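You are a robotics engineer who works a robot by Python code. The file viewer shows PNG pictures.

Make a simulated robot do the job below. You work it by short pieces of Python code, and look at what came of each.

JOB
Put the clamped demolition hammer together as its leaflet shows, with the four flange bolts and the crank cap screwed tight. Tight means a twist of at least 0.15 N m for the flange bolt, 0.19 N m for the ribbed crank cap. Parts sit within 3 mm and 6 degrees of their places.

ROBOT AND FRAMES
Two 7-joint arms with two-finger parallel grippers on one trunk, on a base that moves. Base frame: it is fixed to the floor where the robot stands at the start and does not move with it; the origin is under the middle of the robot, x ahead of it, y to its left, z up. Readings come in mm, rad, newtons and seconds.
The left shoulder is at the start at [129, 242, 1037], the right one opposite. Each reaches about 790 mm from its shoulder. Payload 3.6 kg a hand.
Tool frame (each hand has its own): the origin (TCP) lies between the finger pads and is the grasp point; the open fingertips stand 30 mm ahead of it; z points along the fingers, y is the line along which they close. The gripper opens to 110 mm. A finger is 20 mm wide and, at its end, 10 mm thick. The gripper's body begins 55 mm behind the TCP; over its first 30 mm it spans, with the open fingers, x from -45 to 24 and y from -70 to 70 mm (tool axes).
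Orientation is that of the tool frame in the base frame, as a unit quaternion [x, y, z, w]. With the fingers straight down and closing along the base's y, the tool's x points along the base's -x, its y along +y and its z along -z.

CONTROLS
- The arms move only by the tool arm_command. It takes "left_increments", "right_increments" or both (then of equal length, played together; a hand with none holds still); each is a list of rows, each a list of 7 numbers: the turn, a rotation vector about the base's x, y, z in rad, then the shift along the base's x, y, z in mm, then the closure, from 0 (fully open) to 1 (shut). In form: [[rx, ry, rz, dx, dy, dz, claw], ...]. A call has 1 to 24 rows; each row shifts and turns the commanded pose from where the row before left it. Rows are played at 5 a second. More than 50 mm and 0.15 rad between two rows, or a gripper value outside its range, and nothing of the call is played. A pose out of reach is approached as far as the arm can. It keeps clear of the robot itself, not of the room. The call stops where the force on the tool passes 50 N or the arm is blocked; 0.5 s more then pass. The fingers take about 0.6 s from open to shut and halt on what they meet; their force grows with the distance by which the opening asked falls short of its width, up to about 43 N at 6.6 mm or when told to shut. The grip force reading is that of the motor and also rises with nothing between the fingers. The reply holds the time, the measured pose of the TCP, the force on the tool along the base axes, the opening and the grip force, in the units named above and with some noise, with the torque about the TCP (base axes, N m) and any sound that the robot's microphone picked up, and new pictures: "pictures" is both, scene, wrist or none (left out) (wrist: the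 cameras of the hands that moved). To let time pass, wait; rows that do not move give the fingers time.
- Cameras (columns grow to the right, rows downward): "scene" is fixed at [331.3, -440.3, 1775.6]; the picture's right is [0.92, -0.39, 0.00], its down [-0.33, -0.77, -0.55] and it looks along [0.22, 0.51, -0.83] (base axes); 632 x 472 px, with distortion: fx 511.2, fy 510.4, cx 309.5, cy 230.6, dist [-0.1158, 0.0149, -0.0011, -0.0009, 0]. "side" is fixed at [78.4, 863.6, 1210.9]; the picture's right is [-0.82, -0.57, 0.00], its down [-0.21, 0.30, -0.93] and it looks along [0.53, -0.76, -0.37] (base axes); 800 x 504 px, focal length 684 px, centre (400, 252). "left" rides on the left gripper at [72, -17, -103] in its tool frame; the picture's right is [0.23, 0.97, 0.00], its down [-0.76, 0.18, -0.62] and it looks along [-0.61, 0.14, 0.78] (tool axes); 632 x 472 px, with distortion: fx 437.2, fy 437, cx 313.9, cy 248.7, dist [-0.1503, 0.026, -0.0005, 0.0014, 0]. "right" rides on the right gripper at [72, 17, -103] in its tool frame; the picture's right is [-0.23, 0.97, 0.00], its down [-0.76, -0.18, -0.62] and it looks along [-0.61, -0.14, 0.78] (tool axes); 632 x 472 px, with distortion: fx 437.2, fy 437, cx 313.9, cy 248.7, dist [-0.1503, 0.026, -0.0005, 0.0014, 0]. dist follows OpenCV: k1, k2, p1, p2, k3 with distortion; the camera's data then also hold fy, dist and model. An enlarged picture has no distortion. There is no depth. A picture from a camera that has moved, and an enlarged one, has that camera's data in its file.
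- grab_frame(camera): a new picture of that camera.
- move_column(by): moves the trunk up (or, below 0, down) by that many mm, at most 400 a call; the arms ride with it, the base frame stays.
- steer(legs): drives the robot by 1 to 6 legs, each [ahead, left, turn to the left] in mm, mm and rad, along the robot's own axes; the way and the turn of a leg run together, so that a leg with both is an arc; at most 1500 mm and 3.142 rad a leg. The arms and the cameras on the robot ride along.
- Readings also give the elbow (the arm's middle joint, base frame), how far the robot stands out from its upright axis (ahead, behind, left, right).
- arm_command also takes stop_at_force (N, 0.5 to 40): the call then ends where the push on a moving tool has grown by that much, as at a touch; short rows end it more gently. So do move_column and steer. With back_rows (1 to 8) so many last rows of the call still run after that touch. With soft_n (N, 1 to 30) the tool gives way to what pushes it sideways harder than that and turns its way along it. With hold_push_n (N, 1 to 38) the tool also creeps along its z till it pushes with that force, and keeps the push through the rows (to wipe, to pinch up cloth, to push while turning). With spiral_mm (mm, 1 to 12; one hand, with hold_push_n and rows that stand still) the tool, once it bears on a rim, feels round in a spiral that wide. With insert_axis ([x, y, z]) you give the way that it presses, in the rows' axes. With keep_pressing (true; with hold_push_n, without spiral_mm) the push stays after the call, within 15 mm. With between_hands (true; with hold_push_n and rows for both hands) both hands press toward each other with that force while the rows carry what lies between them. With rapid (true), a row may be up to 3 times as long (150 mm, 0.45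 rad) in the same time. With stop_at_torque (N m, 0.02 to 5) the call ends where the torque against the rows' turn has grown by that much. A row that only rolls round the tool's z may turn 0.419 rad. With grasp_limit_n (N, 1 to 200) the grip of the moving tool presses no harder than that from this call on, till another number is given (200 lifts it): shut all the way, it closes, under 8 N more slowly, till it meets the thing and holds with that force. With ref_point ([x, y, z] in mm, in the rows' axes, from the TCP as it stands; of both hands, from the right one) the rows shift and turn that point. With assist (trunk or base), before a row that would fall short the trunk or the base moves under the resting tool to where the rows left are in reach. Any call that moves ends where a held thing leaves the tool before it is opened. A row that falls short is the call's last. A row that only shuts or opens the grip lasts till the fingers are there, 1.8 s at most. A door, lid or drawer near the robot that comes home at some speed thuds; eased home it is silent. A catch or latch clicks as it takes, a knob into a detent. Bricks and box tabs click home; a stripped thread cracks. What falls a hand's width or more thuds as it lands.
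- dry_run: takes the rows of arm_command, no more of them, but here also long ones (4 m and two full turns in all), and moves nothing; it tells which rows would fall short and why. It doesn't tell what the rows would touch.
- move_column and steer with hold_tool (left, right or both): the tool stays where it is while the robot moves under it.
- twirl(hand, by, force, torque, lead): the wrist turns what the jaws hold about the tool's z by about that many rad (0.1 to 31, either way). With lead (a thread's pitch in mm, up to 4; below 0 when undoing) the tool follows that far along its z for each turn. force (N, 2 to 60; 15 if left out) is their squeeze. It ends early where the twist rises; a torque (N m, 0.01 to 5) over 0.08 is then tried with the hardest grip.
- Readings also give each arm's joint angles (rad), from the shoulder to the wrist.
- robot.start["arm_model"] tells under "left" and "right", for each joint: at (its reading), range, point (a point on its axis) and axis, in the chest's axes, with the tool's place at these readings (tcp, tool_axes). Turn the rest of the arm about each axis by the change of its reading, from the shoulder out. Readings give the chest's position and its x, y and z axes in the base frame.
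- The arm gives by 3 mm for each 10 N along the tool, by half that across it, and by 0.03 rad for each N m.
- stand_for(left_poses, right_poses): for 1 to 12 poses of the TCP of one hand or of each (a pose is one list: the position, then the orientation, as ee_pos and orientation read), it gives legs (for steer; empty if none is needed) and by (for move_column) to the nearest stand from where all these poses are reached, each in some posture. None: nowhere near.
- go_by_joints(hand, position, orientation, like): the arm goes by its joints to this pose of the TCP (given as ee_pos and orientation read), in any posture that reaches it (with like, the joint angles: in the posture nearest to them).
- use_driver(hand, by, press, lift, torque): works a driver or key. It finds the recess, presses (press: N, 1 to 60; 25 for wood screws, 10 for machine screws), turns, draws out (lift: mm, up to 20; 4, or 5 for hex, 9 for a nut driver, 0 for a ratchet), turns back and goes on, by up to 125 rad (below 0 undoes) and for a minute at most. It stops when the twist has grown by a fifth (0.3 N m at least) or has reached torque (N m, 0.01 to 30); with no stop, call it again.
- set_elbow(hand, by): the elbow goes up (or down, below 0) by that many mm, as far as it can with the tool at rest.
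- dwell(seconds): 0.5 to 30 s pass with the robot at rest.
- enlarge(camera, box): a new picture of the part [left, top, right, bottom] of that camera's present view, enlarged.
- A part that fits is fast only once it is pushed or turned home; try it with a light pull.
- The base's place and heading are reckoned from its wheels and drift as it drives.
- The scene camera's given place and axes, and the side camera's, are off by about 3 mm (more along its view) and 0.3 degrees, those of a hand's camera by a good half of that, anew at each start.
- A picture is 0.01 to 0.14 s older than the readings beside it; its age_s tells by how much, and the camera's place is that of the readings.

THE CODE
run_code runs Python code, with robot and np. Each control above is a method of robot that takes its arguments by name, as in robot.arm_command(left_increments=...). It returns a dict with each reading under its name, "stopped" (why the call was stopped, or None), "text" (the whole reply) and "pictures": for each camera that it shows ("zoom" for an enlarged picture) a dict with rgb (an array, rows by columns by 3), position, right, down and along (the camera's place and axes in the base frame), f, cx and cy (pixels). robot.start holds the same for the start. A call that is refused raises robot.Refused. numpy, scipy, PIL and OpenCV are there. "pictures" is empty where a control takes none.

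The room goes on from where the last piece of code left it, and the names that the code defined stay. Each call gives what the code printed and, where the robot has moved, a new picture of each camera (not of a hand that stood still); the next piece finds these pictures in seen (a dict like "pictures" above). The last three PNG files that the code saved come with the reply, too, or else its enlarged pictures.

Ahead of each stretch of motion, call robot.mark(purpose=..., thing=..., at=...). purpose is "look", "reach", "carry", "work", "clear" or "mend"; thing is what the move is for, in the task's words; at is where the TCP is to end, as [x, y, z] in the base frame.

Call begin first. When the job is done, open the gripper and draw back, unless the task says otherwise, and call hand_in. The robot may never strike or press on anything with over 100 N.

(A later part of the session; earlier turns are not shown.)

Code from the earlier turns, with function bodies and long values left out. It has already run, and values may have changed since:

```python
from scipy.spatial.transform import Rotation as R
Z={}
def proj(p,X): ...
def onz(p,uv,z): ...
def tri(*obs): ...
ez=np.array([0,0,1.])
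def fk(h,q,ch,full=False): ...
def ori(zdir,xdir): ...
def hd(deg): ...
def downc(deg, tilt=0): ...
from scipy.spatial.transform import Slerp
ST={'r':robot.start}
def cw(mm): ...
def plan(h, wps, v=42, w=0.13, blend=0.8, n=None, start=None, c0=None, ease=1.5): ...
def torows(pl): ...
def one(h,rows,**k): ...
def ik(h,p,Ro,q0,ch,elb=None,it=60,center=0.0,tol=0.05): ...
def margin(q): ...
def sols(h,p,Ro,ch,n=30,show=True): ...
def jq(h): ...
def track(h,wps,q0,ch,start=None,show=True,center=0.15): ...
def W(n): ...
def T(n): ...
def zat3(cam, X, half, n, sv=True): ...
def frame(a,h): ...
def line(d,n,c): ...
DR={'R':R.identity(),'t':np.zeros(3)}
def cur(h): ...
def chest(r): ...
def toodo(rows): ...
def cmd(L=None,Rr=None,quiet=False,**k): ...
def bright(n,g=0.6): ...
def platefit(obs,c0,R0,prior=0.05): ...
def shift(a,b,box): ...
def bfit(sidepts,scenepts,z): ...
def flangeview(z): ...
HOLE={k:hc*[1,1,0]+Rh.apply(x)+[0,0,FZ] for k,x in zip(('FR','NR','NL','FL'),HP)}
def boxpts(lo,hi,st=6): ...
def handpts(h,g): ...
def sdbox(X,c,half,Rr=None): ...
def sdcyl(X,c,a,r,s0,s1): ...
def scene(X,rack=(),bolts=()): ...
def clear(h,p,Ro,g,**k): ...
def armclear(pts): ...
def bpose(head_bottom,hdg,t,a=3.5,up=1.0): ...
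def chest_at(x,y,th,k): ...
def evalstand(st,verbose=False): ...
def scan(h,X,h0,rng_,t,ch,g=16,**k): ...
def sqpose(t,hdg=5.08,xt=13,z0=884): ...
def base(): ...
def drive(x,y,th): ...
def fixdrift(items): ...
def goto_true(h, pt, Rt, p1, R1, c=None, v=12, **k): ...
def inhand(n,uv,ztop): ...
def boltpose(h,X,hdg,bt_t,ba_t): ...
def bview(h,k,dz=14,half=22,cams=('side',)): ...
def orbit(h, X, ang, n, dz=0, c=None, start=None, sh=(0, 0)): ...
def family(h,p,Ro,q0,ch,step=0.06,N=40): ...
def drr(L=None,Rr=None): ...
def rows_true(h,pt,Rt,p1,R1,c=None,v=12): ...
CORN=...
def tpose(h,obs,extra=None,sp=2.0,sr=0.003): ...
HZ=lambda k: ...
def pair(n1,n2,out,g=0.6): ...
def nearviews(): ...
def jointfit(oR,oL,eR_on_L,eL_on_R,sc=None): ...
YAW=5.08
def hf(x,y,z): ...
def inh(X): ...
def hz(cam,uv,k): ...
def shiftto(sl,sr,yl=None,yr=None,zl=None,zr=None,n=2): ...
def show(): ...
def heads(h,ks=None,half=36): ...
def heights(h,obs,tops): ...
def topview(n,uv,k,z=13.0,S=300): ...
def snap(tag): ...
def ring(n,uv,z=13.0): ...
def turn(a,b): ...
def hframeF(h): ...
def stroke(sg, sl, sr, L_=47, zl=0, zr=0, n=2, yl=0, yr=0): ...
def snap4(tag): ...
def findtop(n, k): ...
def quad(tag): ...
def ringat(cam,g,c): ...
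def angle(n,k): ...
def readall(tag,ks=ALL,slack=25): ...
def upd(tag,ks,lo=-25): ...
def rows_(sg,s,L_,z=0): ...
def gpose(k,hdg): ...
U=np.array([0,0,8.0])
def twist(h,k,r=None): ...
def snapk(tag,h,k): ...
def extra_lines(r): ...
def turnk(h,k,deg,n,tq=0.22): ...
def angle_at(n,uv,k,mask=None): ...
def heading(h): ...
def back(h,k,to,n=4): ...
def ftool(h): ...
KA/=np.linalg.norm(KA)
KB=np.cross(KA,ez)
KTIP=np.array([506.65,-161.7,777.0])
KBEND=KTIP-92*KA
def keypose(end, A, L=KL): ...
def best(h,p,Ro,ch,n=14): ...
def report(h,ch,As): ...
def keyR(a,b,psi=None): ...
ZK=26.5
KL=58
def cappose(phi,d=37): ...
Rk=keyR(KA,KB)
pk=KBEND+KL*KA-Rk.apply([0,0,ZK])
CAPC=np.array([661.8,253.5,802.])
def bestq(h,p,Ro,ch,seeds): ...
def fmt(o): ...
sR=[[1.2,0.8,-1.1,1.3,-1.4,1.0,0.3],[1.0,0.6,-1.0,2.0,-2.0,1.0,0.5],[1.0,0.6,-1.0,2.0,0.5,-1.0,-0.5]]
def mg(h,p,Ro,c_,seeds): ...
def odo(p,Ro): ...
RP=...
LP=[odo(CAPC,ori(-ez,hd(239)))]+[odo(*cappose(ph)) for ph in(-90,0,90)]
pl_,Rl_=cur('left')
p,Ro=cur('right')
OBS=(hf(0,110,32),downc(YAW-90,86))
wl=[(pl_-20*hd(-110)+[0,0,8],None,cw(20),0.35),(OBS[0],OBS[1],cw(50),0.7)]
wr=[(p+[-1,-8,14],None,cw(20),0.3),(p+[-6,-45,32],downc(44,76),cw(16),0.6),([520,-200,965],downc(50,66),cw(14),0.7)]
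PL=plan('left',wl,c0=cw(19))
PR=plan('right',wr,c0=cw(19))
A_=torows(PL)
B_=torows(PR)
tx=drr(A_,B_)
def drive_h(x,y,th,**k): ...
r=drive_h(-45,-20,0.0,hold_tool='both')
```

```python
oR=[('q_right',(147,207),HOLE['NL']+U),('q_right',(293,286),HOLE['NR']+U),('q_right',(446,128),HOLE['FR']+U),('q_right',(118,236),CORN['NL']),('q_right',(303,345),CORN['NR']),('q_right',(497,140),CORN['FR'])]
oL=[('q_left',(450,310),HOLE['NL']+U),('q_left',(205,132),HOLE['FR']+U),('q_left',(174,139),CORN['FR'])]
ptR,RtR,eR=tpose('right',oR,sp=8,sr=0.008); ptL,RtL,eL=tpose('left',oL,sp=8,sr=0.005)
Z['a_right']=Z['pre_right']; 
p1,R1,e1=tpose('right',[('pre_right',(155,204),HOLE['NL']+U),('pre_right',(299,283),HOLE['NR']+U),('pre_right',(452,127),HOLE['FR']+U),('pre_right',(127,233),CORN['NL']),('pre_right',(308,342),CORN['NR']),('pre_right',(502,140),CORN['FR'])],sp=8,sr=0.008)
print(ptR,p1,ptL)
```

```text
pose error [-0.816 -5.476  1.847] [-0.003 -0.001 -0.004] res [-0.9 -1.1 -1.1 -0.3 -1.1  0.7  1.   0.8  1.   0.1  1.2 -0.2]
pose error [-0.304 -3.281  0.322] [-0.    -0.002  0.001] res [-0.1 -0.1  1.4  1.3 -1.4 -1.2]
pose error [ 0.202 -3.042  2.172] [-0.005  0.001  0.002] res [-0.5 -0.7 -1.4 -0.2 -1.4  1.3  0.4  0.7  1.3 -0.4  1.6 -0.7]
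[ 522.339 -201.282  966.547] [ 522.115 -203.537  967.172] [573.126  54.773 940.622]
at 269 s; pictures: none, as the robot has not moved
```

```python
DR['t']=DR['t']+np.array([-0.6,-4.4,0])
ch=chest(ST['r']); PSI=15; Rk=keyR(KA,KB); pk=KBEND+KL*KA-Rk.apply([0,0,ZK]); print(pk,Rk.as_matrix().round(2))
zk=Rk.apply([0,0,1]); p,Ro=cur('right')
pre=pk-28*zk
wr=[([490,-190,885],Slerp([0,1],R.concatenate([Ro,Rk]))(0.8),cw(13)),(pre,Rk,cw(12),0.6)]
o=track('right',wr,jq('right'),ch); print(min(armclear(x[2]) for x in o))
PR=plan('right',wr); B_=torows(PR); print(len(B_),drr(None,B_+line(28*zk,1,cw(12))))
print([clear('right',PR[0][i],PR[1][i],13)[8:] for i in range(0,len(PR[0]),2)])
s=sols('right',pk,Rk,ch,n=24)
```

```text
[ 496.29  -189.862  799.168] [[ 0.04  0.86  0.5 ]
 [ 0.97  0.08 -0.22]
 [-0.22  0.5  -0.84]]
n 16 err 176.6 margin 0.00 maxstep 0.81 end [-0.966  2.566  1.069  2.2    1.569 -1.72  -2.469] elb [ 358. -411. 1098.]
124.2889719445688
15 every row is in reach
[' barrel 91.0, housing 78.8; body housing 157', ' barrel 92.6, housing 74.7; body barrel 151', ' barrel 97.2, housing 68.4; body barrel 126', ' barrel 103.1, housing 72.7; body barrel 99', ' barrel 107.9, housing 78.4; body barrel 78', ' barrel 115.4, housing 81.1; body barrel 70', ' barrel 119.4, table 62.5; body housing 69', ' barrel 123.2, table 32.2; body housing 56']
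    [ 1.736  0.665 -1.667  2.139  1.51  -2.052 -2.546] m 0.37 elbow [ 350. -432.  991.]
    [ 2.176  0.532 -2.166  2.139 -2.616  1.599 -0.316] m 0.25 elbow [ 364. -400. 1098.]
    [ 0.593 -0.263 -0.24   2.139  0.404 -2.479  2.443] m 0.14 elbow [ 198. -175.  753.]
at 269 s; pictures: scene, side
```

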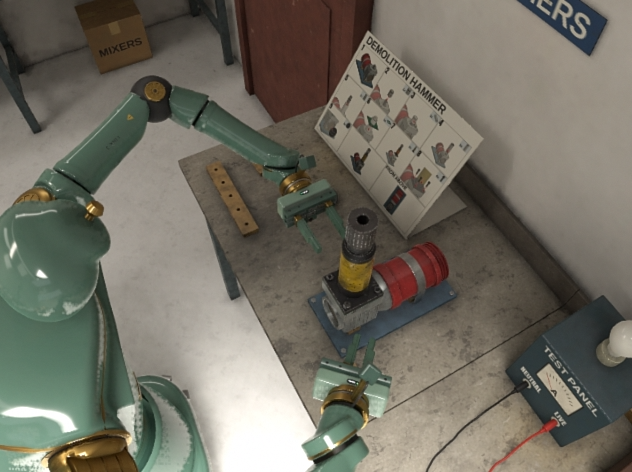

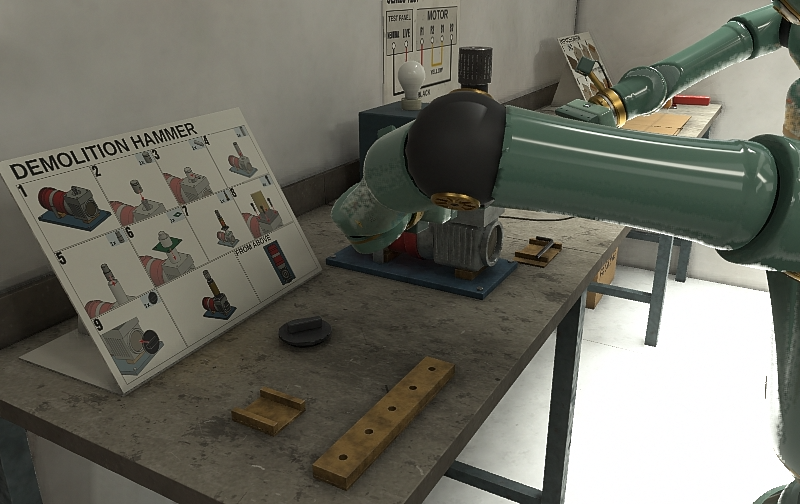

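```python
def lrows(h,poses,start=None,c=0.9):
    p,Ro=start or cur(h); rows=[]
    for p2,R2 in poses:
        rows.append([*map(float,(R2*Ro.inv()).as_rotvec()),*map(float,p2-p),c]); p,Ro=p2,R2
    return rows
def kp(k,A,up=4.5,out=0,oh=0): return keypose(HOLE[k]+[0,0,up]+out*hd(oh),A)
mid=Slerp([0,1],R.concatenate([Rk,kp('FR',-30)[1]]))
print((kp('FR',-30)[1]*Rk.inv()).as_rotvec(),(kp('FR',-30)[1]*Rk.inv()).magnitude())
tour=[(np.array(wr[0][0],float),wr[0][1]),(pre,Rk),(pk,Rk),(pk+[0,0,60],Rk),(np.array([560,-200,930.]),mid(0.5)),kp('FR',-30,25,40,-45),kp('FL',-24.5,15),kp('FL',-24.5),kp('FL',-42),kp('FR',-30,15),kp('FR',-55),kp('NR',-15.5,15,20,-90),kp('NR',-15.5),kp('NR',-35),kp('NR',-80,15,20,-130),kp('NL',-100,15,15,180),kp('NL',-91.5),kp('NL',-115)]
a={'right_increments':toodo(lrows('right',tour))}; print(robot.dry_run(**a)['text'][:900])
```

```text
[ 1.562  0.996 -1.644] 2.476953790412377
right hand would fall short: row 6, 7, 8, 9, 12, 13, 15, 16, 17, 18 (row 6: joint 1, 2, 5 at its end (1 is at the shoulder); short by 26.0 mm and 0.209 rad; another posture of the arm reaches the last pose; with assist the robot looks for a place from which the rows are in reach)
at 269 s; pictures: scene, side
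```

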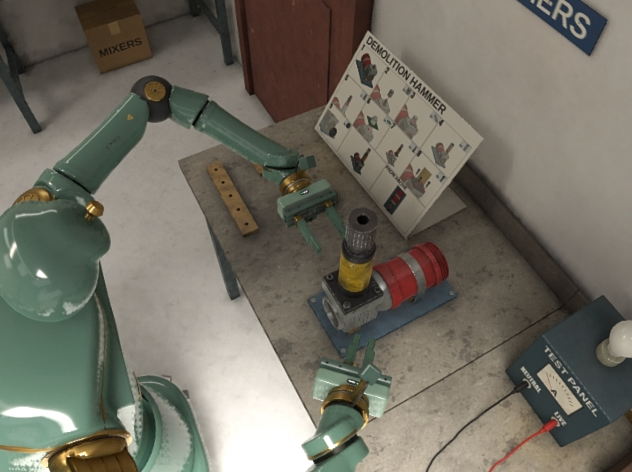

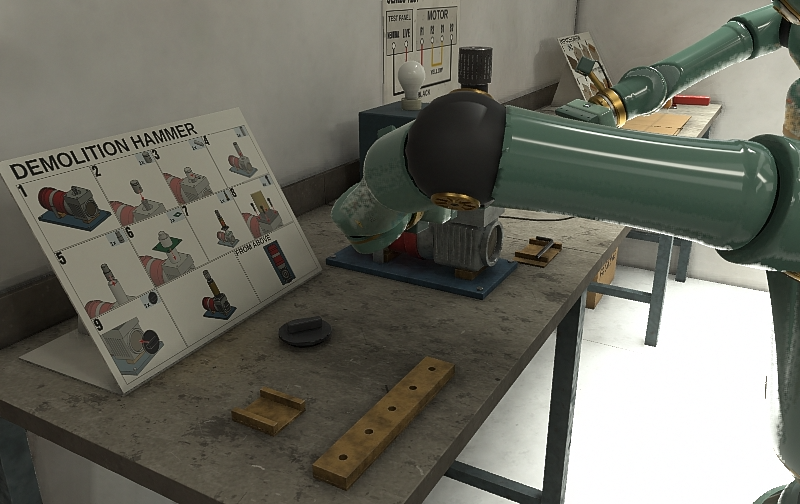

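```python
pre=pk-70*zk
q0=jq('right')
def jsim(h,q0,q1,g=14):
    out=[]
    for s in np.linspace(0,1,11):
        q=q0+(q1-q0)*s; pos,Rm,pts,axs=fk(h,q,ch,True); Ro=R.from_matrix(Rm); F_,B_=handpts(h,g); a=scene(pos+Ro.apply(np.vstack([F_,B_]))); k=min(a,key=a.get)
        out.append('%s %s%.0f a%.0f'%(pos.round().astype(int).tolist(),k[0],a[k],armclear(pts)))
    print('   ',out)
for nm,seed in(('A',[1.736,0.665,-1.667,2.139,1.51,-2.052,-2.546]),('B',[2.176,0.532,-2.166,2.139,-2.616,1.599,-0.316])):
    q1,err,pts=ik('right',pre,Rk,seed,ch,center=0.3); print(nm,q1,err); jsim('right',q0,q1)
    st=(pre,Rk); q=q1
    for wp in tour[2:]:
        o=track('right',[(wp[0],wp[1],None)],q,ch,start=st,show=False); q=o[-1][0]; st=wp
        print('      ',q.round(1),'err %.0f m %.2f'%(max(x[1] for x in o),min(margin(x[0]) for x in o)))
```

```text
A [ 1.95   0.626 -1.698  2.275  1.792 -2.164 -2.34 ] 0.004907022109857415
    ['[521, -201, 967] h81 a232', '[546, -282, 1006] b165 a237', '[554, -359, 1020] t220 a230', '[554, -414, 1004] t201 a213', '[553, -432, 964] t166 a192', '[555, -408, 917] t131 a174', '[553, -350, 880] t96 a167', '[540, -278, 857] t68 a171', '[514, -216, 848] t54 a160', '[484, -180, 848] t53 a150', '[461, -175, 858] t62 a149']
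       [ 1.7  0.7 -1.7  2.1  1.5 -2.  -2.5] err 0 m 0.24
       [ 1.9  0.7 -1.6  2.2  1.7 -2.1 -2.5] err 0 m 0.34
       [ 1.8  0.7 -1.2  1.6  2.3 -2.  -2.3] err 0 m 0.34
       [ 1.6  0.4 -0.7  0.9  2.3 -1.7 -1.9] err 0 m 0.46
       [ 1.6  0.2 -0.6  1.   2.1 -1.6 -1.8] err 0 m 0.62
       [ 1.5  0.2 -0.6  1.   2.1 -1.6 -1.9] err 0 m 0.65
       [ 1.4  0.4 -0.7  1.5  1.8 -1.3 -1.5] err 0 m 0.65
       [ 1.5  0.4 -0.6  1.1  2.2 -1.6 -1.8] err 0 m 0.69
       [ 1.3  0.6 -0.7  1.7  1.7 -1.3 -1.3] err 0 m 0.70
       [ 1.5  0.5 -0.6  1.2  2.4 -1.9 -1.8] err 0 m 0.42
       [ 1.4  0.4 -0.6  1.2  2.4 -1.9 -1.8] err 0 m 0.43
       [ 1.3  0.6 -0.5  1.6  2.  -1.6 -1.5] err 0 m 0.50
       [ 1.2  0.8 -0.6  2.3  1.2 -1.6 -0.3] err 0 m 0.19
       [ 1.5  0.4 -1.1  2.3  1.3 -2.4  0.7] err 0 m 0.14
       [ 1.5  0.6 -1.2  2.3  1.1 -1.9  0.4] err 0 m 0.18
       [ 2.   0.3 -1.6  2.2  1.6 -2.5  1.4] err 0 m 0.22
B [ 2.296  0.533 -2.059  2.275 -2.515  1.746 -0.345] 0.007297113838976011
    ['[521, -201, 967] h81 a232', '[508, -269, 960] h142 a237', '[488, -306, 939] t155 a228', '[470, -307, 910] t124 a208', '[457, -279, 882] t95 a185', '[445, -231, 861] t73 a169', '[433, -181, 847] t57 a168', '[421, -144, 837] t46 a171', '[418, -129, 829] t37 a151', '[431, -141, 832] t38 a146', '[461, -175, 858] t62 a149']
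       [ 2.2  0.5 -2.2  2.1 -2.6  1.6 -0.3] err 0 m 0.24
       [ 2.3  0.6 -2.1  2.2 -2.5  1.7 -0.4] err 0 m 0.24
       [ 2.   0.7 -1.5  1.6 -1.8  1.7 -0.4] err 0 m 0.34
       [ 1.8  0.5 -1.1  0.9 -1.4  1.5  0.2] err 0 m 0.82
       [ 1.7  0.4 -1.1  1.  -1.4  1.3  0.4] err 0 m 0.80
       [ 1.7  0.4 -1.1  1.  -1.4  1.3  0.3] err 0 m 0.80
       [ 1.7  0.6 -1.2  1.5 -1.6  0.9  1. ] err 0 m 0.80
       [ 1.7  0.6 -1.2  1.1 -1.4  1.3  0.4] err 0 m 0.98
       [ 1.7  0.8 -1.2  1.7 -1.8  0.8  1.4] err 0 m 0.84
       [ 1.7  0.7 -1.2  1.2 -1.3  1.5  0.1] err 0 m 0.84
       [ 1.7  0.6 -1.2  1.2 -1.3  1.5  0.2] err 0 m 1.02
       [ 1.6  0.8 -1.2  1.6 -1.4  1.   0.8] err 0 m 0.89
       [ 1.7  1.  -1.2  2.3 -2.7  1.2  2.3] err 0 m 0.16
       [ 2.3  0.5 -1.9  2.3 -2.9  1.8  3. ] err 41 m 0.00
       [ 2.3  0.6 -1.9  2.3 -2.9  1.5  3. ] err 41 m 0.00
       [ 2.3  0.3 -1.9  2.2 -2.9  2.1  3. ] err 60 m 0.00
at 269 s; pictures: none, as the robot has not moved
```

```python
def byjoints(h,p,Ro,like):
    o=odo(p,Ro); r=robot.go_by_joints(hand=h,position=o[:3],orientation=o[3:],like=[float(x) for x in like]); ST['r']=r; print(cur(h)[0],jq(h),r['stopped'],extra_lines(r)); return r
robot.mark(purpose='reach',thing='hex key',at=[float(x) for x in pk])
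r=byjoints('right',pre,Rk,[1.95,0.626,-1.698,2.275,1.792,-2.164,-2.34])
zat3('right',KBEND+45*KA,120,'q_right'); bright('q_right',0.7)
zat3('side',KBEND+45*KA,24,'k_side'); bright('k_side',0.7)
a={'right_increments':toodo(lrows('right',tour[2:]))}; print(robot.dry_run(**a)['text'][:600])
```

```text
[ 461.996 -173.063  858.3  ] [ 1.948  0.623 -1.696  2.274  1.798 -2.175 -2.334] None []
every row is in reach
at 273 s; pictures: scene, right, side, q_right.png, k_side.png
```

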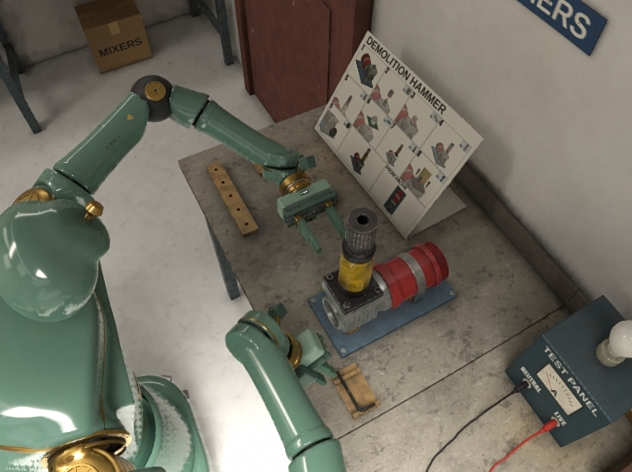

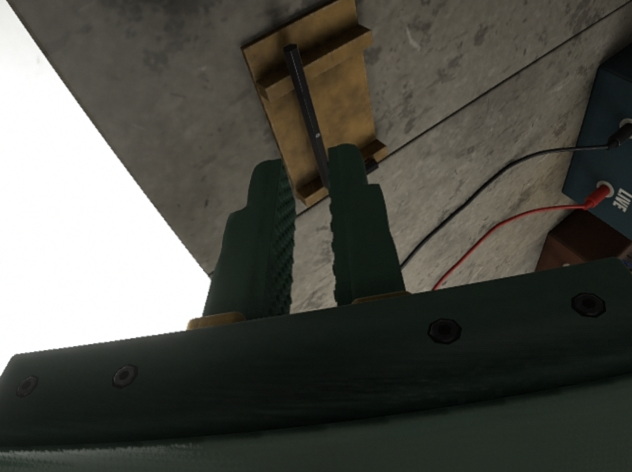

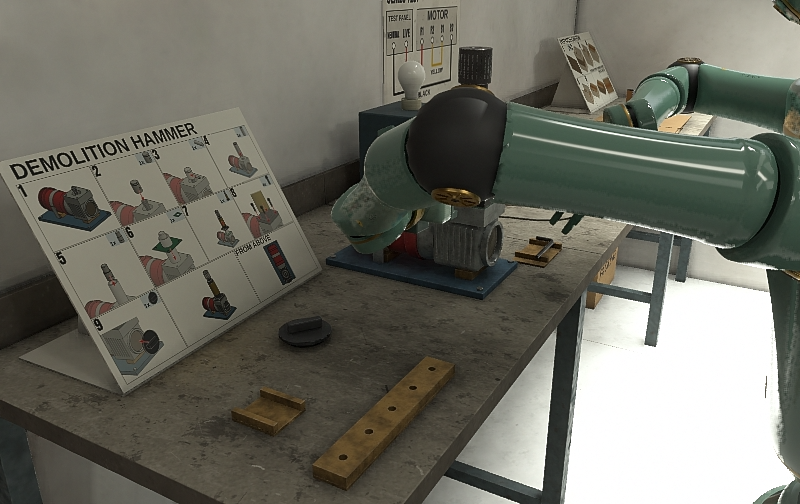

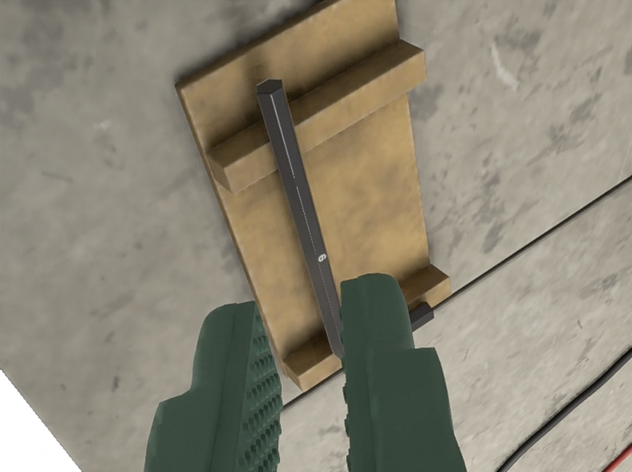

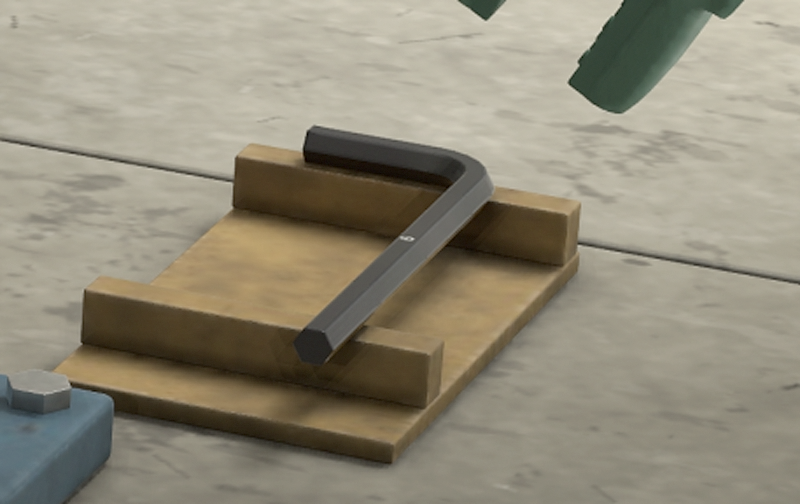

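```python
zat3('scene',KBEND+45*KA+10*KB,32,'k_scene'); bright('k_scene',0.6)
zat3('right',KTIP-8*KA-[0,0,4],45,'q1_right'); bright('q1_right',0.55)
```

```text
at 273 s; pictures: k_scene.png, q1_right.png
```

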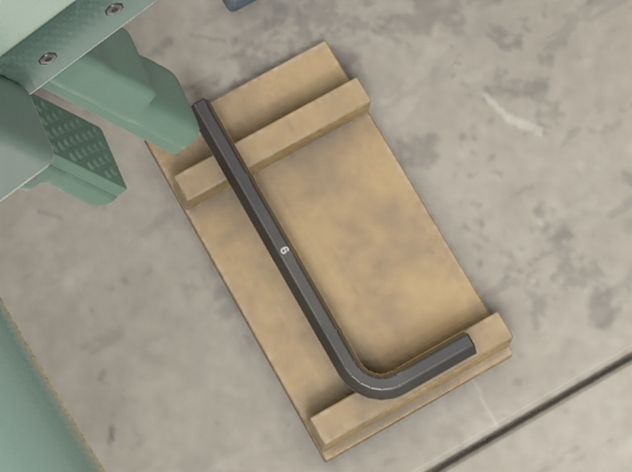

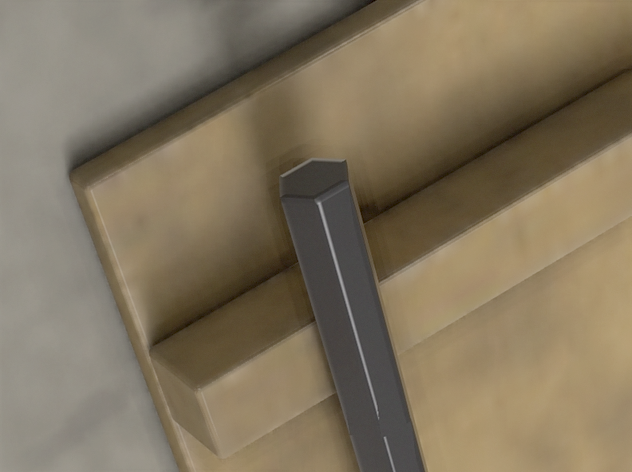

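```python
cs,cd=W('k_scene'),W('k_side')
K6,e=tri((cs,(284.5,250)),(cd,(406,239))); print('six',K6,e)
KT,e=tri((cs,(201,104)),(cd,(313,346))); print('tip',KT,e)
KE,e=tri((cs,(471,345)),(cd,(309,144))); print('end',KE,e)
R1f,e=tri((cs,(174,179)),(cd,(430,353))); print('rail front',R1f,e)
R1b,e=tri((cs,(186,199)),(cd,(443,340))); print('rail back',R1b,e)
PC,e=tri((cs,(325,41)),(cd,(57,371))); print('plate far',PC,e)
print(onz(cd,(391,446),762.8),onz(cd,(425,408),762.8))
for uv in((215,128),(262,210),(335,345),(420,372),(450,356)): print(onz(cs,uv,KT[2]).round(2))
pt,Rt,e=tpose('right',[('q1_right',(314,180),KT),('q_right',(322,258),K6),('q1_right',(200,388),R1f),('q1_right',(220,457),R1b),('q_right',(428,311),KE)],sp=3)
print(pt,pre-pt)
```

```text
six [ 510.871 -208.393  779.619] [0.01 0.01]
tip [ 507.01  -161.908  776.58 ] [0.405 0.405]
end [ 547.025 -250.437  776.327] [0.122 0.122]
rail front [ 492.33  -177.106  773.454] [0.197 0.197]
rail back [ 492.953 -183.536  773.532] [0.082 0.082]
plate far [ 549.446 -155.953  764.536] [0.599 0.599]
[ 491.418 -160.908  762.8  ] [ 493.466 -179.262  762.8  ]
[ 508.15 -169.49  776.58]
[ 510.43 -195.35  776.58]
[ 512.98 -236.07  776.58]
[ 530.94 -251.47  776.58]
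[ 540.3  -250.89  776.58]
pose error [ 0.701 -0.451 -0.49 ] [0.002 0.001 0.002] res [ 2.3 -0.6 -0.1 -1.7 -1.9  3.6 -0.7 -1.2  0.2 -0.4]
[ 462.697 -173.513  857.81 ] [-1.678 -1.277 -0.086]
at 273 s; pictures: none, as the robot has not moved
```

```python
KA=np.array([-0.0803,0.9968,0]); KB=np.cross(KA,ez); KTIP=np.array([507.0,-161.9,776.5]); KBEND=KTIP-91.4*KA; KS=32.8; KL=57.5; ZK=26.3
def keyR(a,b,psi=None,roll=30):
    psi=np.radians(PSI if psi is None else psi); ro=np.radians(roll); n=np.cross(b,a); z0=-n*np.cos(ro)+b*np.sin(ro)
    return ori(z0*np.cos(psi)-a*np.sin(psi),a*np.cos(psi)+z0*np.sin(psi))
Rk=keyR(KA,KB,roll=23); pk=KBEND+KL*KA-Rk.apply([0,0,ZK]); zk=Rk.apply([0,0,1])
F_,B_=handpts('right',11); print(pk,'lowest above plate',(pk+Rk.apply(F_))[:,2].min()-763.5)
r=cmd(Rr=rows_true('right',pt,Rt,pk-12*zk,Rk,cw(11.5),v=22),L=[[0]*6+[cw(92)]])
zat3('right',KBEND+50*KA,120,'q_right'); bright('q_right',0.55)
zat3('side',KBEND+45*KA,24,'k_side'); bright('k_side',0.6)
```

```text
[ 499.282 -189.704  799.885] lowest above plate 1.2715837050901655
left pos [572.2  52.  941.5] z [ 0.099 -0.993 -0.066] x [ 0.005 -0.066  0.998] F [-0.5, -0.3, 0.2] T [0.01, 0.02, 0.01] open 91.9 grip 0.0 j [ 2.18  0.63 -2.3   1.53 -2.15 -0.98  1.17] elb [ 342.  390. 1092.]
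right pos [ 493.4 -189.6  811.2] z [ 0.393 -0.222 -0.893] x [ 0.019  0.972 -0.233] F [-0.2, 0.6, -0.8] T [-0.02, -0.03, 0.0] open 12.0 grip 0.0 j [ 1.8   0.65 -1.65  2.09  1.7  -2.06 -2.6 ] elb [ 359. -426. 1007.]
  t 275.2 stopped: None ["left joints allow a turn about the tool's z of: [4.538, -1.92]", "right joints allow a turn about the tool's z of: [5.585, -0.349]"]
at 275 s; pictures: scene, right, left, side, q_right.png, k_side.png
```

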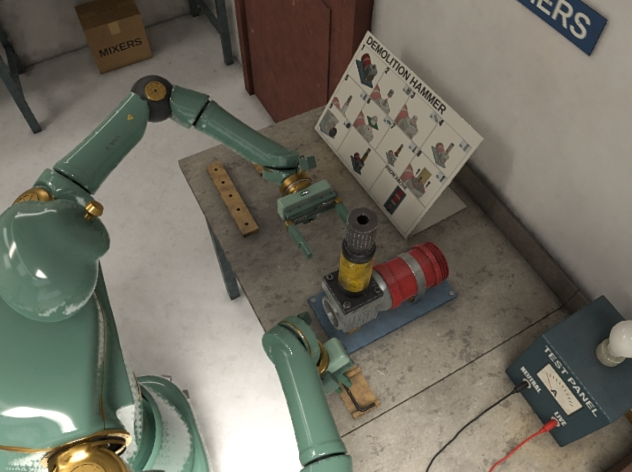

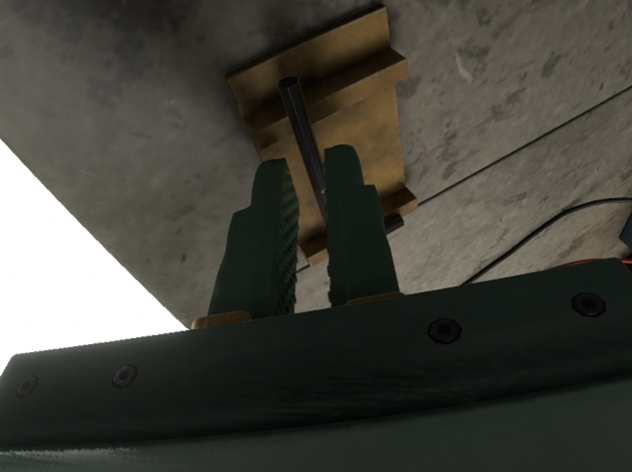

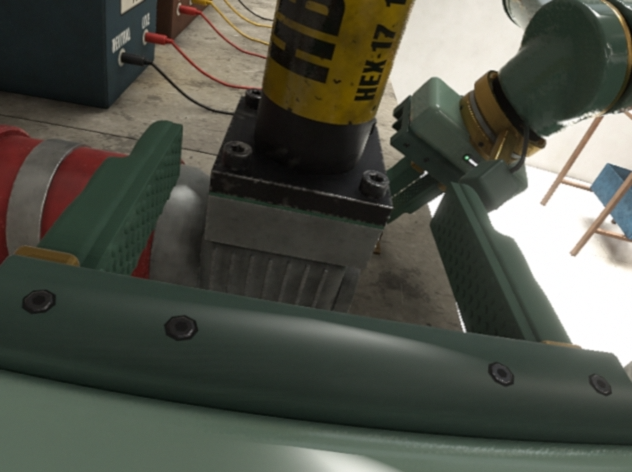

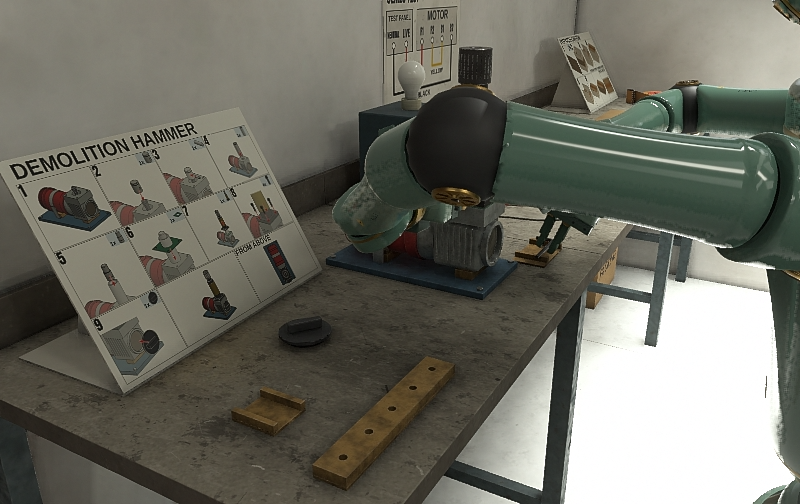

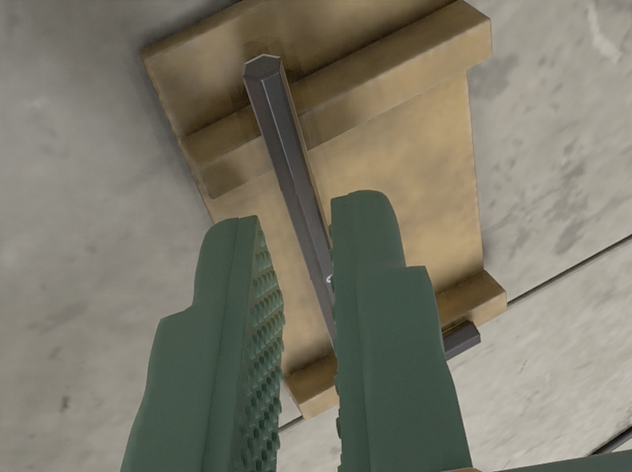

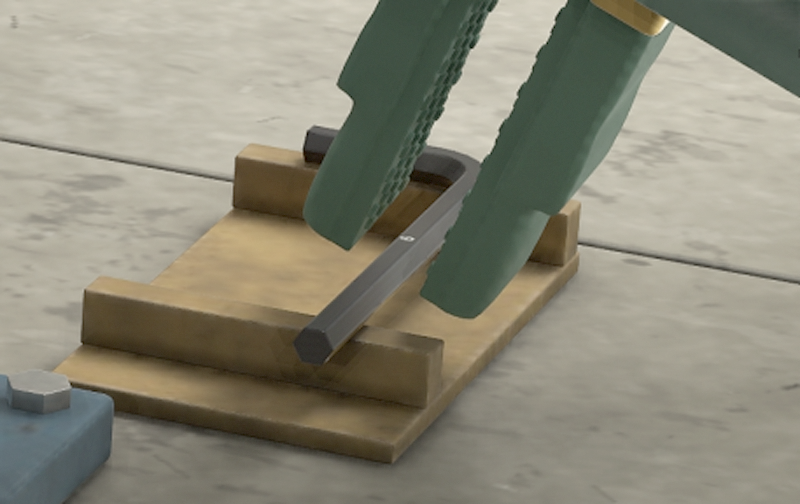

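```python
cd=W('k_side')
ex_=lambda pp,RR:np.r_[(proj(cd,pp+RR.apply([10,6.2,30]))-[349,250])/3,(proj(cd,pp+RR.apply([10,-6.2,30]))-[420,294])/3]
ob=[('q_right',(262,66),KTIP),('q_right',(330,279),K6),('q_right',(472,332),KE),('q_right',(198,168),R1f),('q_right',(212,198),R1b)]
pt0,Rt0,e=tpose('right',ob,sp=3); pt,Rt,e=tpose('right',ob,ex_,sp=3)
print(Rk.inv().apply(pk-pt0),Rk.inv().apply(pk-pt),(Rk*Rt.inv()).as_rotvec())
d=pk-pt; dl=d-zk*(d@zk); dz=d@zk
r=one('right',[[0,0,0,*map(float,dl+2*zk),cw(11.5)]]+line((dz-2.3)*zk,3,cw(11.5)),stop_at_force=3)
zat3('right',KBEND+50*KA,120,'q_right'); bright('q_right',0.55)
zat3('side',KBEND+45*KA,24,'k_side'); bright('k_side',0.6)
```

```text
pose error [-0.029  1.175  0.058] [ 0.001 -0.001  0.004] res [ 1.8  1.   0.6 -2.9  1.1  0.2 -0.6  1.8 -2.8 -0.6]
pose error [-0.072  1.215  0.142] [ 0.002 -0.001  0.004] res [ 1.9  0.9  0.7 -3.   1.   0.1 -0.4  1.7 -2.6 -0.7  0.   0.9 -2.1 -0.6]
[ 1.648  0.844 12.721] [ 1.63   0.848 12.821] [-0.008 -0.005 -0.007]
right pos [ 499.6 -188.2  800. ] z [ 0.393 -0.222 -0.893] x [ 0.019  0.972 -0.233] F [-0.1, 0.7, -0.3] T [-0.01, 0.0, 0.01] open 12.0 grip 0.0 j [ 1.77  0.65 -1.65  2.06  1.66 -2.04 -2.63] elb [ 362. -426.  998.]
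  t 276.4 stopped: None ["right joints allow a turn about the tool's z of: [5.585, -0.349]"]
at 276 s; pictures: scene, right, side, q_right.png, k_side.png
```

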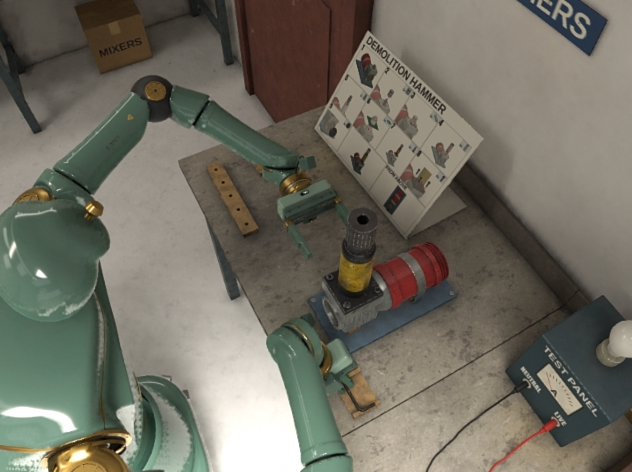

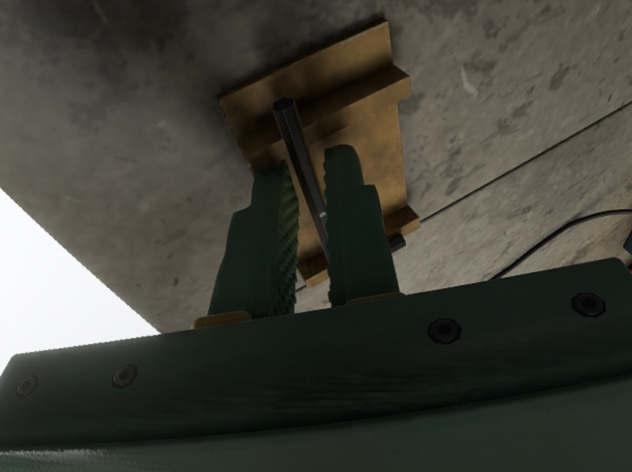

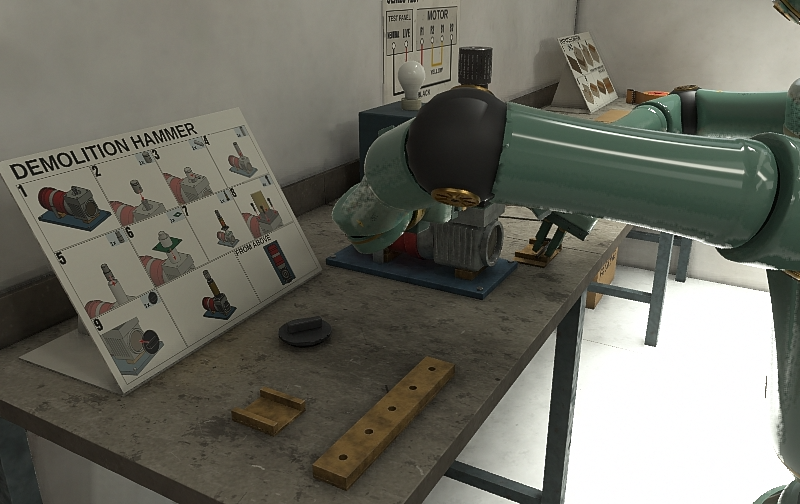

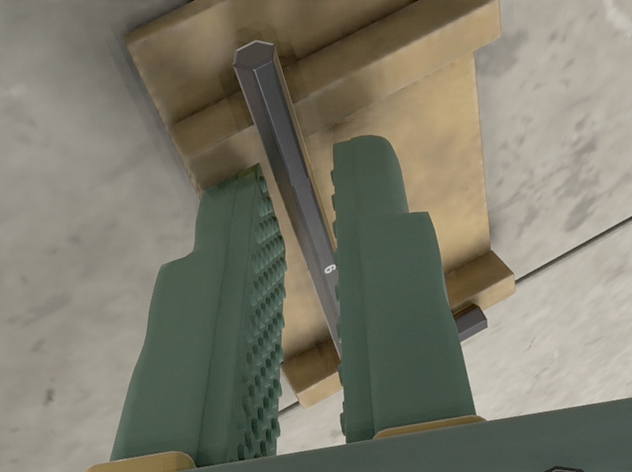

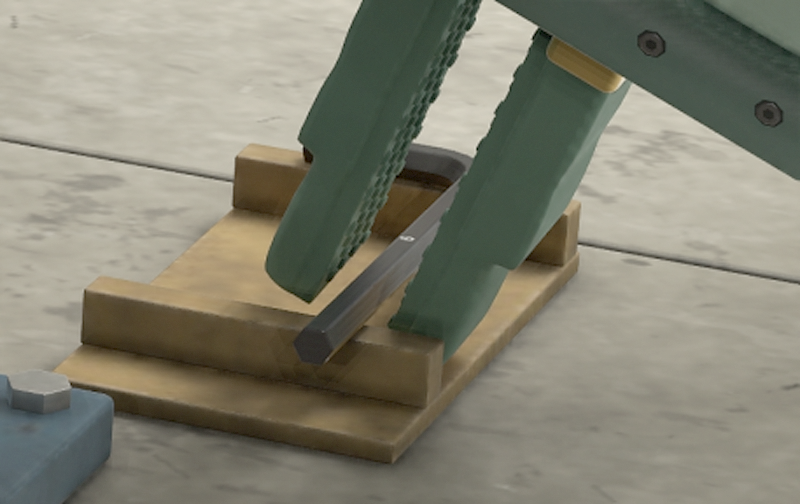

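```python
ob=[('q_right',(254,55),KTIP),('q_right',(330,270),K6),('q_right',(480,317),KE),('q_right',(189,161),R1f)]
pt,Rt,e=tpose('right',ob,sp=3)
g=Rt.inv().apply(KBEND+KL*KA-pt); print('grip point in hand',g)
r=one('right',[[0]*6+[1.0]])
zat3('right',KBEND+50*KA,120,'q_right'); bright('q_right',0.55)
zat3('side',KBEND+45*KA,24,'k_side'); bright('k_side',0.6)
```

```text
pose error [ 0.058 -0.539  0.137] [0.003 0.    0.001] res [ 2.6  0.8 -0.2 -2.1  0.6 -0.1 -3.   1. ]
grip point in hand [-1.145 -0.357 26.602]
right pos [ 499.5 -188.9  799.6] z [ 0.394 -0.223 -0.892] x [ 0.02   0.972 -0.234] F [0.6, 0.6, 1.0] T [-0.07, -0.04, 0.0] open 5.2 grip 42.8 j [ 1.77  0.65 -1.65  2.06  1.66 -2.04 -2.63] elb [ 361. -426.  998.]
  t 277.1 stopped: None ["right joints allow a turn about the tool's z of: [5.585, -0.349]"]
at 277 s; pictures: scene, right, side, q_right.png, k_side.png
```

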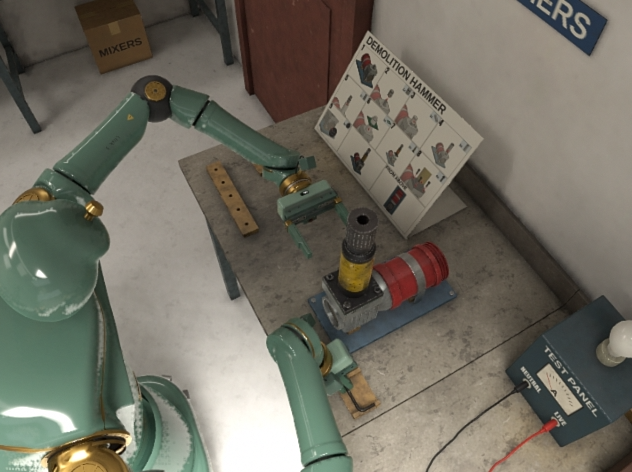

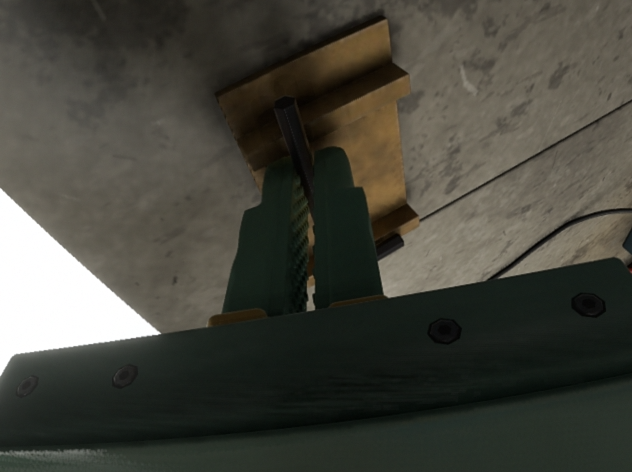

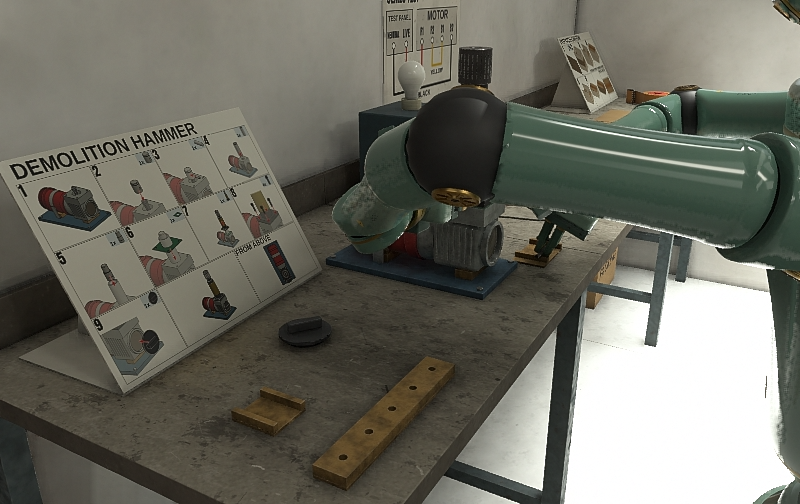

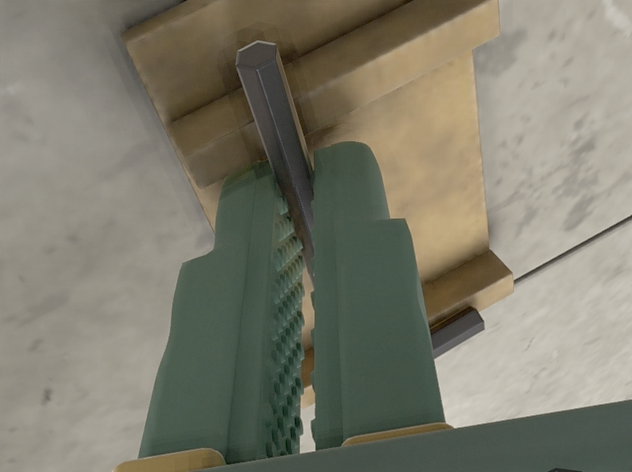

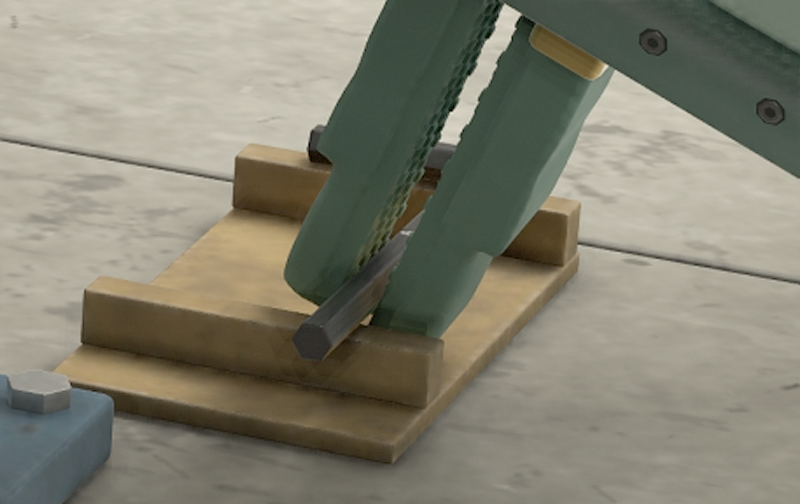

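```python
RK30=keyR(KA,KB,roll=30)
KH=dict(a=RK30.inv().apply(KA),b=RK30.inv().apply(KB)); KH['bend']=np.array([-1.1,0,26.6])-KL*KH['a']
def keypts(p,Ro):
    s=np.linspace(0,1,8)[:,None]; return p+Ro.apply(np.vstack([KH['bend']+s*91.4*KH['a'],KH['bend']+s*KS*KH['b']]))
def keypose(end,A):
    Ro=frame(-ez,hd(A))*frame(KH['b'],KH['a']).inv(); return np.array(end)-Ro.apply(KH['bend']+KS*KH['b']),Ro
def kclear(pl):
    out=[]
    for i in range(len(pl[0])):
        F_,B_=handpts('right',6); a=scene(pl[0][i]+pl[1][i].apply(np.vstack([F_,B_]))); b=scene(keypts(pl[0][i],pl[1][i])); ka=min(a,key=a.get); kb=min(b,key=b.get)
        out.append('%s%.0f/%s%.0f'%(ka[0],a[ka],kb[0],b[kb]-3.5))
    return ' '.join(out)
ch=chest(ST['r']); p,Ro=cur('right')
tgt=kp('FL',-24.5,16,5,20); mid=Slerp([0,1],R.concatenate([Ro,tgt[1]]))
wr=[(p-7*zk+[0,0,12],None,1.0,0.3),(np.array([525,-215,885.]),mid(0.25),1.0),(np.array([620,-175,965.]),mid(0.75),1.0),(kp('FL',-24.5,24,35,-30)[0],tgt[1],1.0),(tgt[0],tgt[1],1.0,0.35)]
o=track('right',wr,jq('right'),ch); print(min(armclear(x[2]) for x in o))
PR=plan('right',wr,w=0.14); B_=torows(PR); print(len(B_),drr(None,B_[:24])); print(kclear(PR))
print(max(np.linalg.norm(x[:3]) for x in B_))
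```

```text
n 25 err 0.0 margin 0.35 maxstep 0.10 end [ 1.579  0.239 -0.657  0.957  2.151 -1.635 -1.867] elb [ 388. -318.  962.]
86.2062697638491
22 every row is in reach
t6/t9 t10/t12 t21/t23 h22/t33 b24/t42 b26/t51 b37/t60 b39/t67 b47/t73 b62/h71 h72/h68 h66/h66 h62/h67 h60/h68 h62/h65 b60/h51 b49/h27 h43/h3 h54/b8 b56/h21 b44/h18 b31/h14 b27/h12
0.14280000000000023
at 277 s; pictures: scene, side
```

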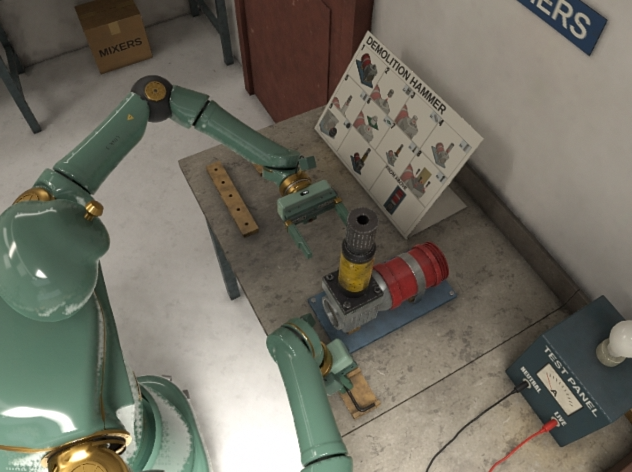

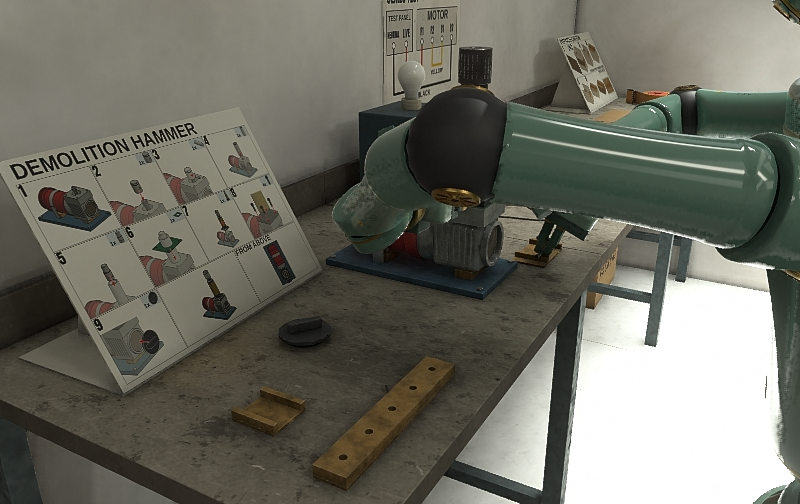

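```python
wr=[(p-7*zk+[0,0,12],None,1.0,0.3),(np.array([525,-220,885.]),mid(0.25),1.0),(np.array([675,-160,985.]),mid(0.78),1.0),(kp('FL',-24.5,26,35,-20)[0],tgt[1],1.0),(tgt[0],tgt[1],1.0,0.35)]
o=track('right',wr,jq('right'),ch); print(min(armclear(x[2]) for x in o))
PR=plan('right',wr,w=0.14); B_=torows(PR); tx=drr(None,B_[:24]); print(len(B_),tx); kc=kclear(PR); print(kc)
mn=min(float(s[1:]) for t_ in kc.split()[3:] for s in t_.split('/'))
if tx.startswith('every') and mn>=11:
    robot.mark(purpose='carry',thing='hex key',at=[float(x) for x in kp('FL',-24.5)[0]])
    r=one('right',B_)
    zat3('right',HOLE['FL']+[0,0,24],60,'q_right'); bright('q_right',0.55)
    zat3('left',HOLE['FL']+[15,-5,28],75,'q_left'); bright('q_left',0.55)
    zat3('scene',HOLE['FL']+[30,-15,45],30,'q_scene'); bright('q_scene',0.6)
```

```text
n 25 err 0.0 margin 0.30 maxstep 0.20 end [ 1.565  0.221 -0.609  0.957  2.12  -1.667 -1.852] elb [ 388. -313.  958.]
87.226098520931
22 every row is in reach
t6/t9 t10/t12 t21/t23 h22/t33 h25/t42 b29/t51 b41/t60 b43/t68 b50/t75 b68/h72 b72/h68 h65/h66 h61/h68 h61/h69 h66/h62 h73/h52 h71/h30 h65/h13 b69/h20 b56/h26 b43/h19 b31/h14 b27/h12
right pos [665.5 -67.2 969.2] z [ 0.106  0.869 -0.484] x [ 0.972 -0.194 -0.136] F [-0.7, 0.2, -0.4] T [-0.02, -0.02, -0.01] open 5.2 grip 43.0 j [ 1.69  0.35 -0.98  0.99  2.37 -1.44 -1.96] elb [ 393. -344.  986.]
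  t 281.9 stopped: None ["right joints allow a turn about the tool's z of: [5.236, -1.222]"]
at 282 s; pictures: scene, right, side, q_right.png, q_left.png, q_scene.png
```

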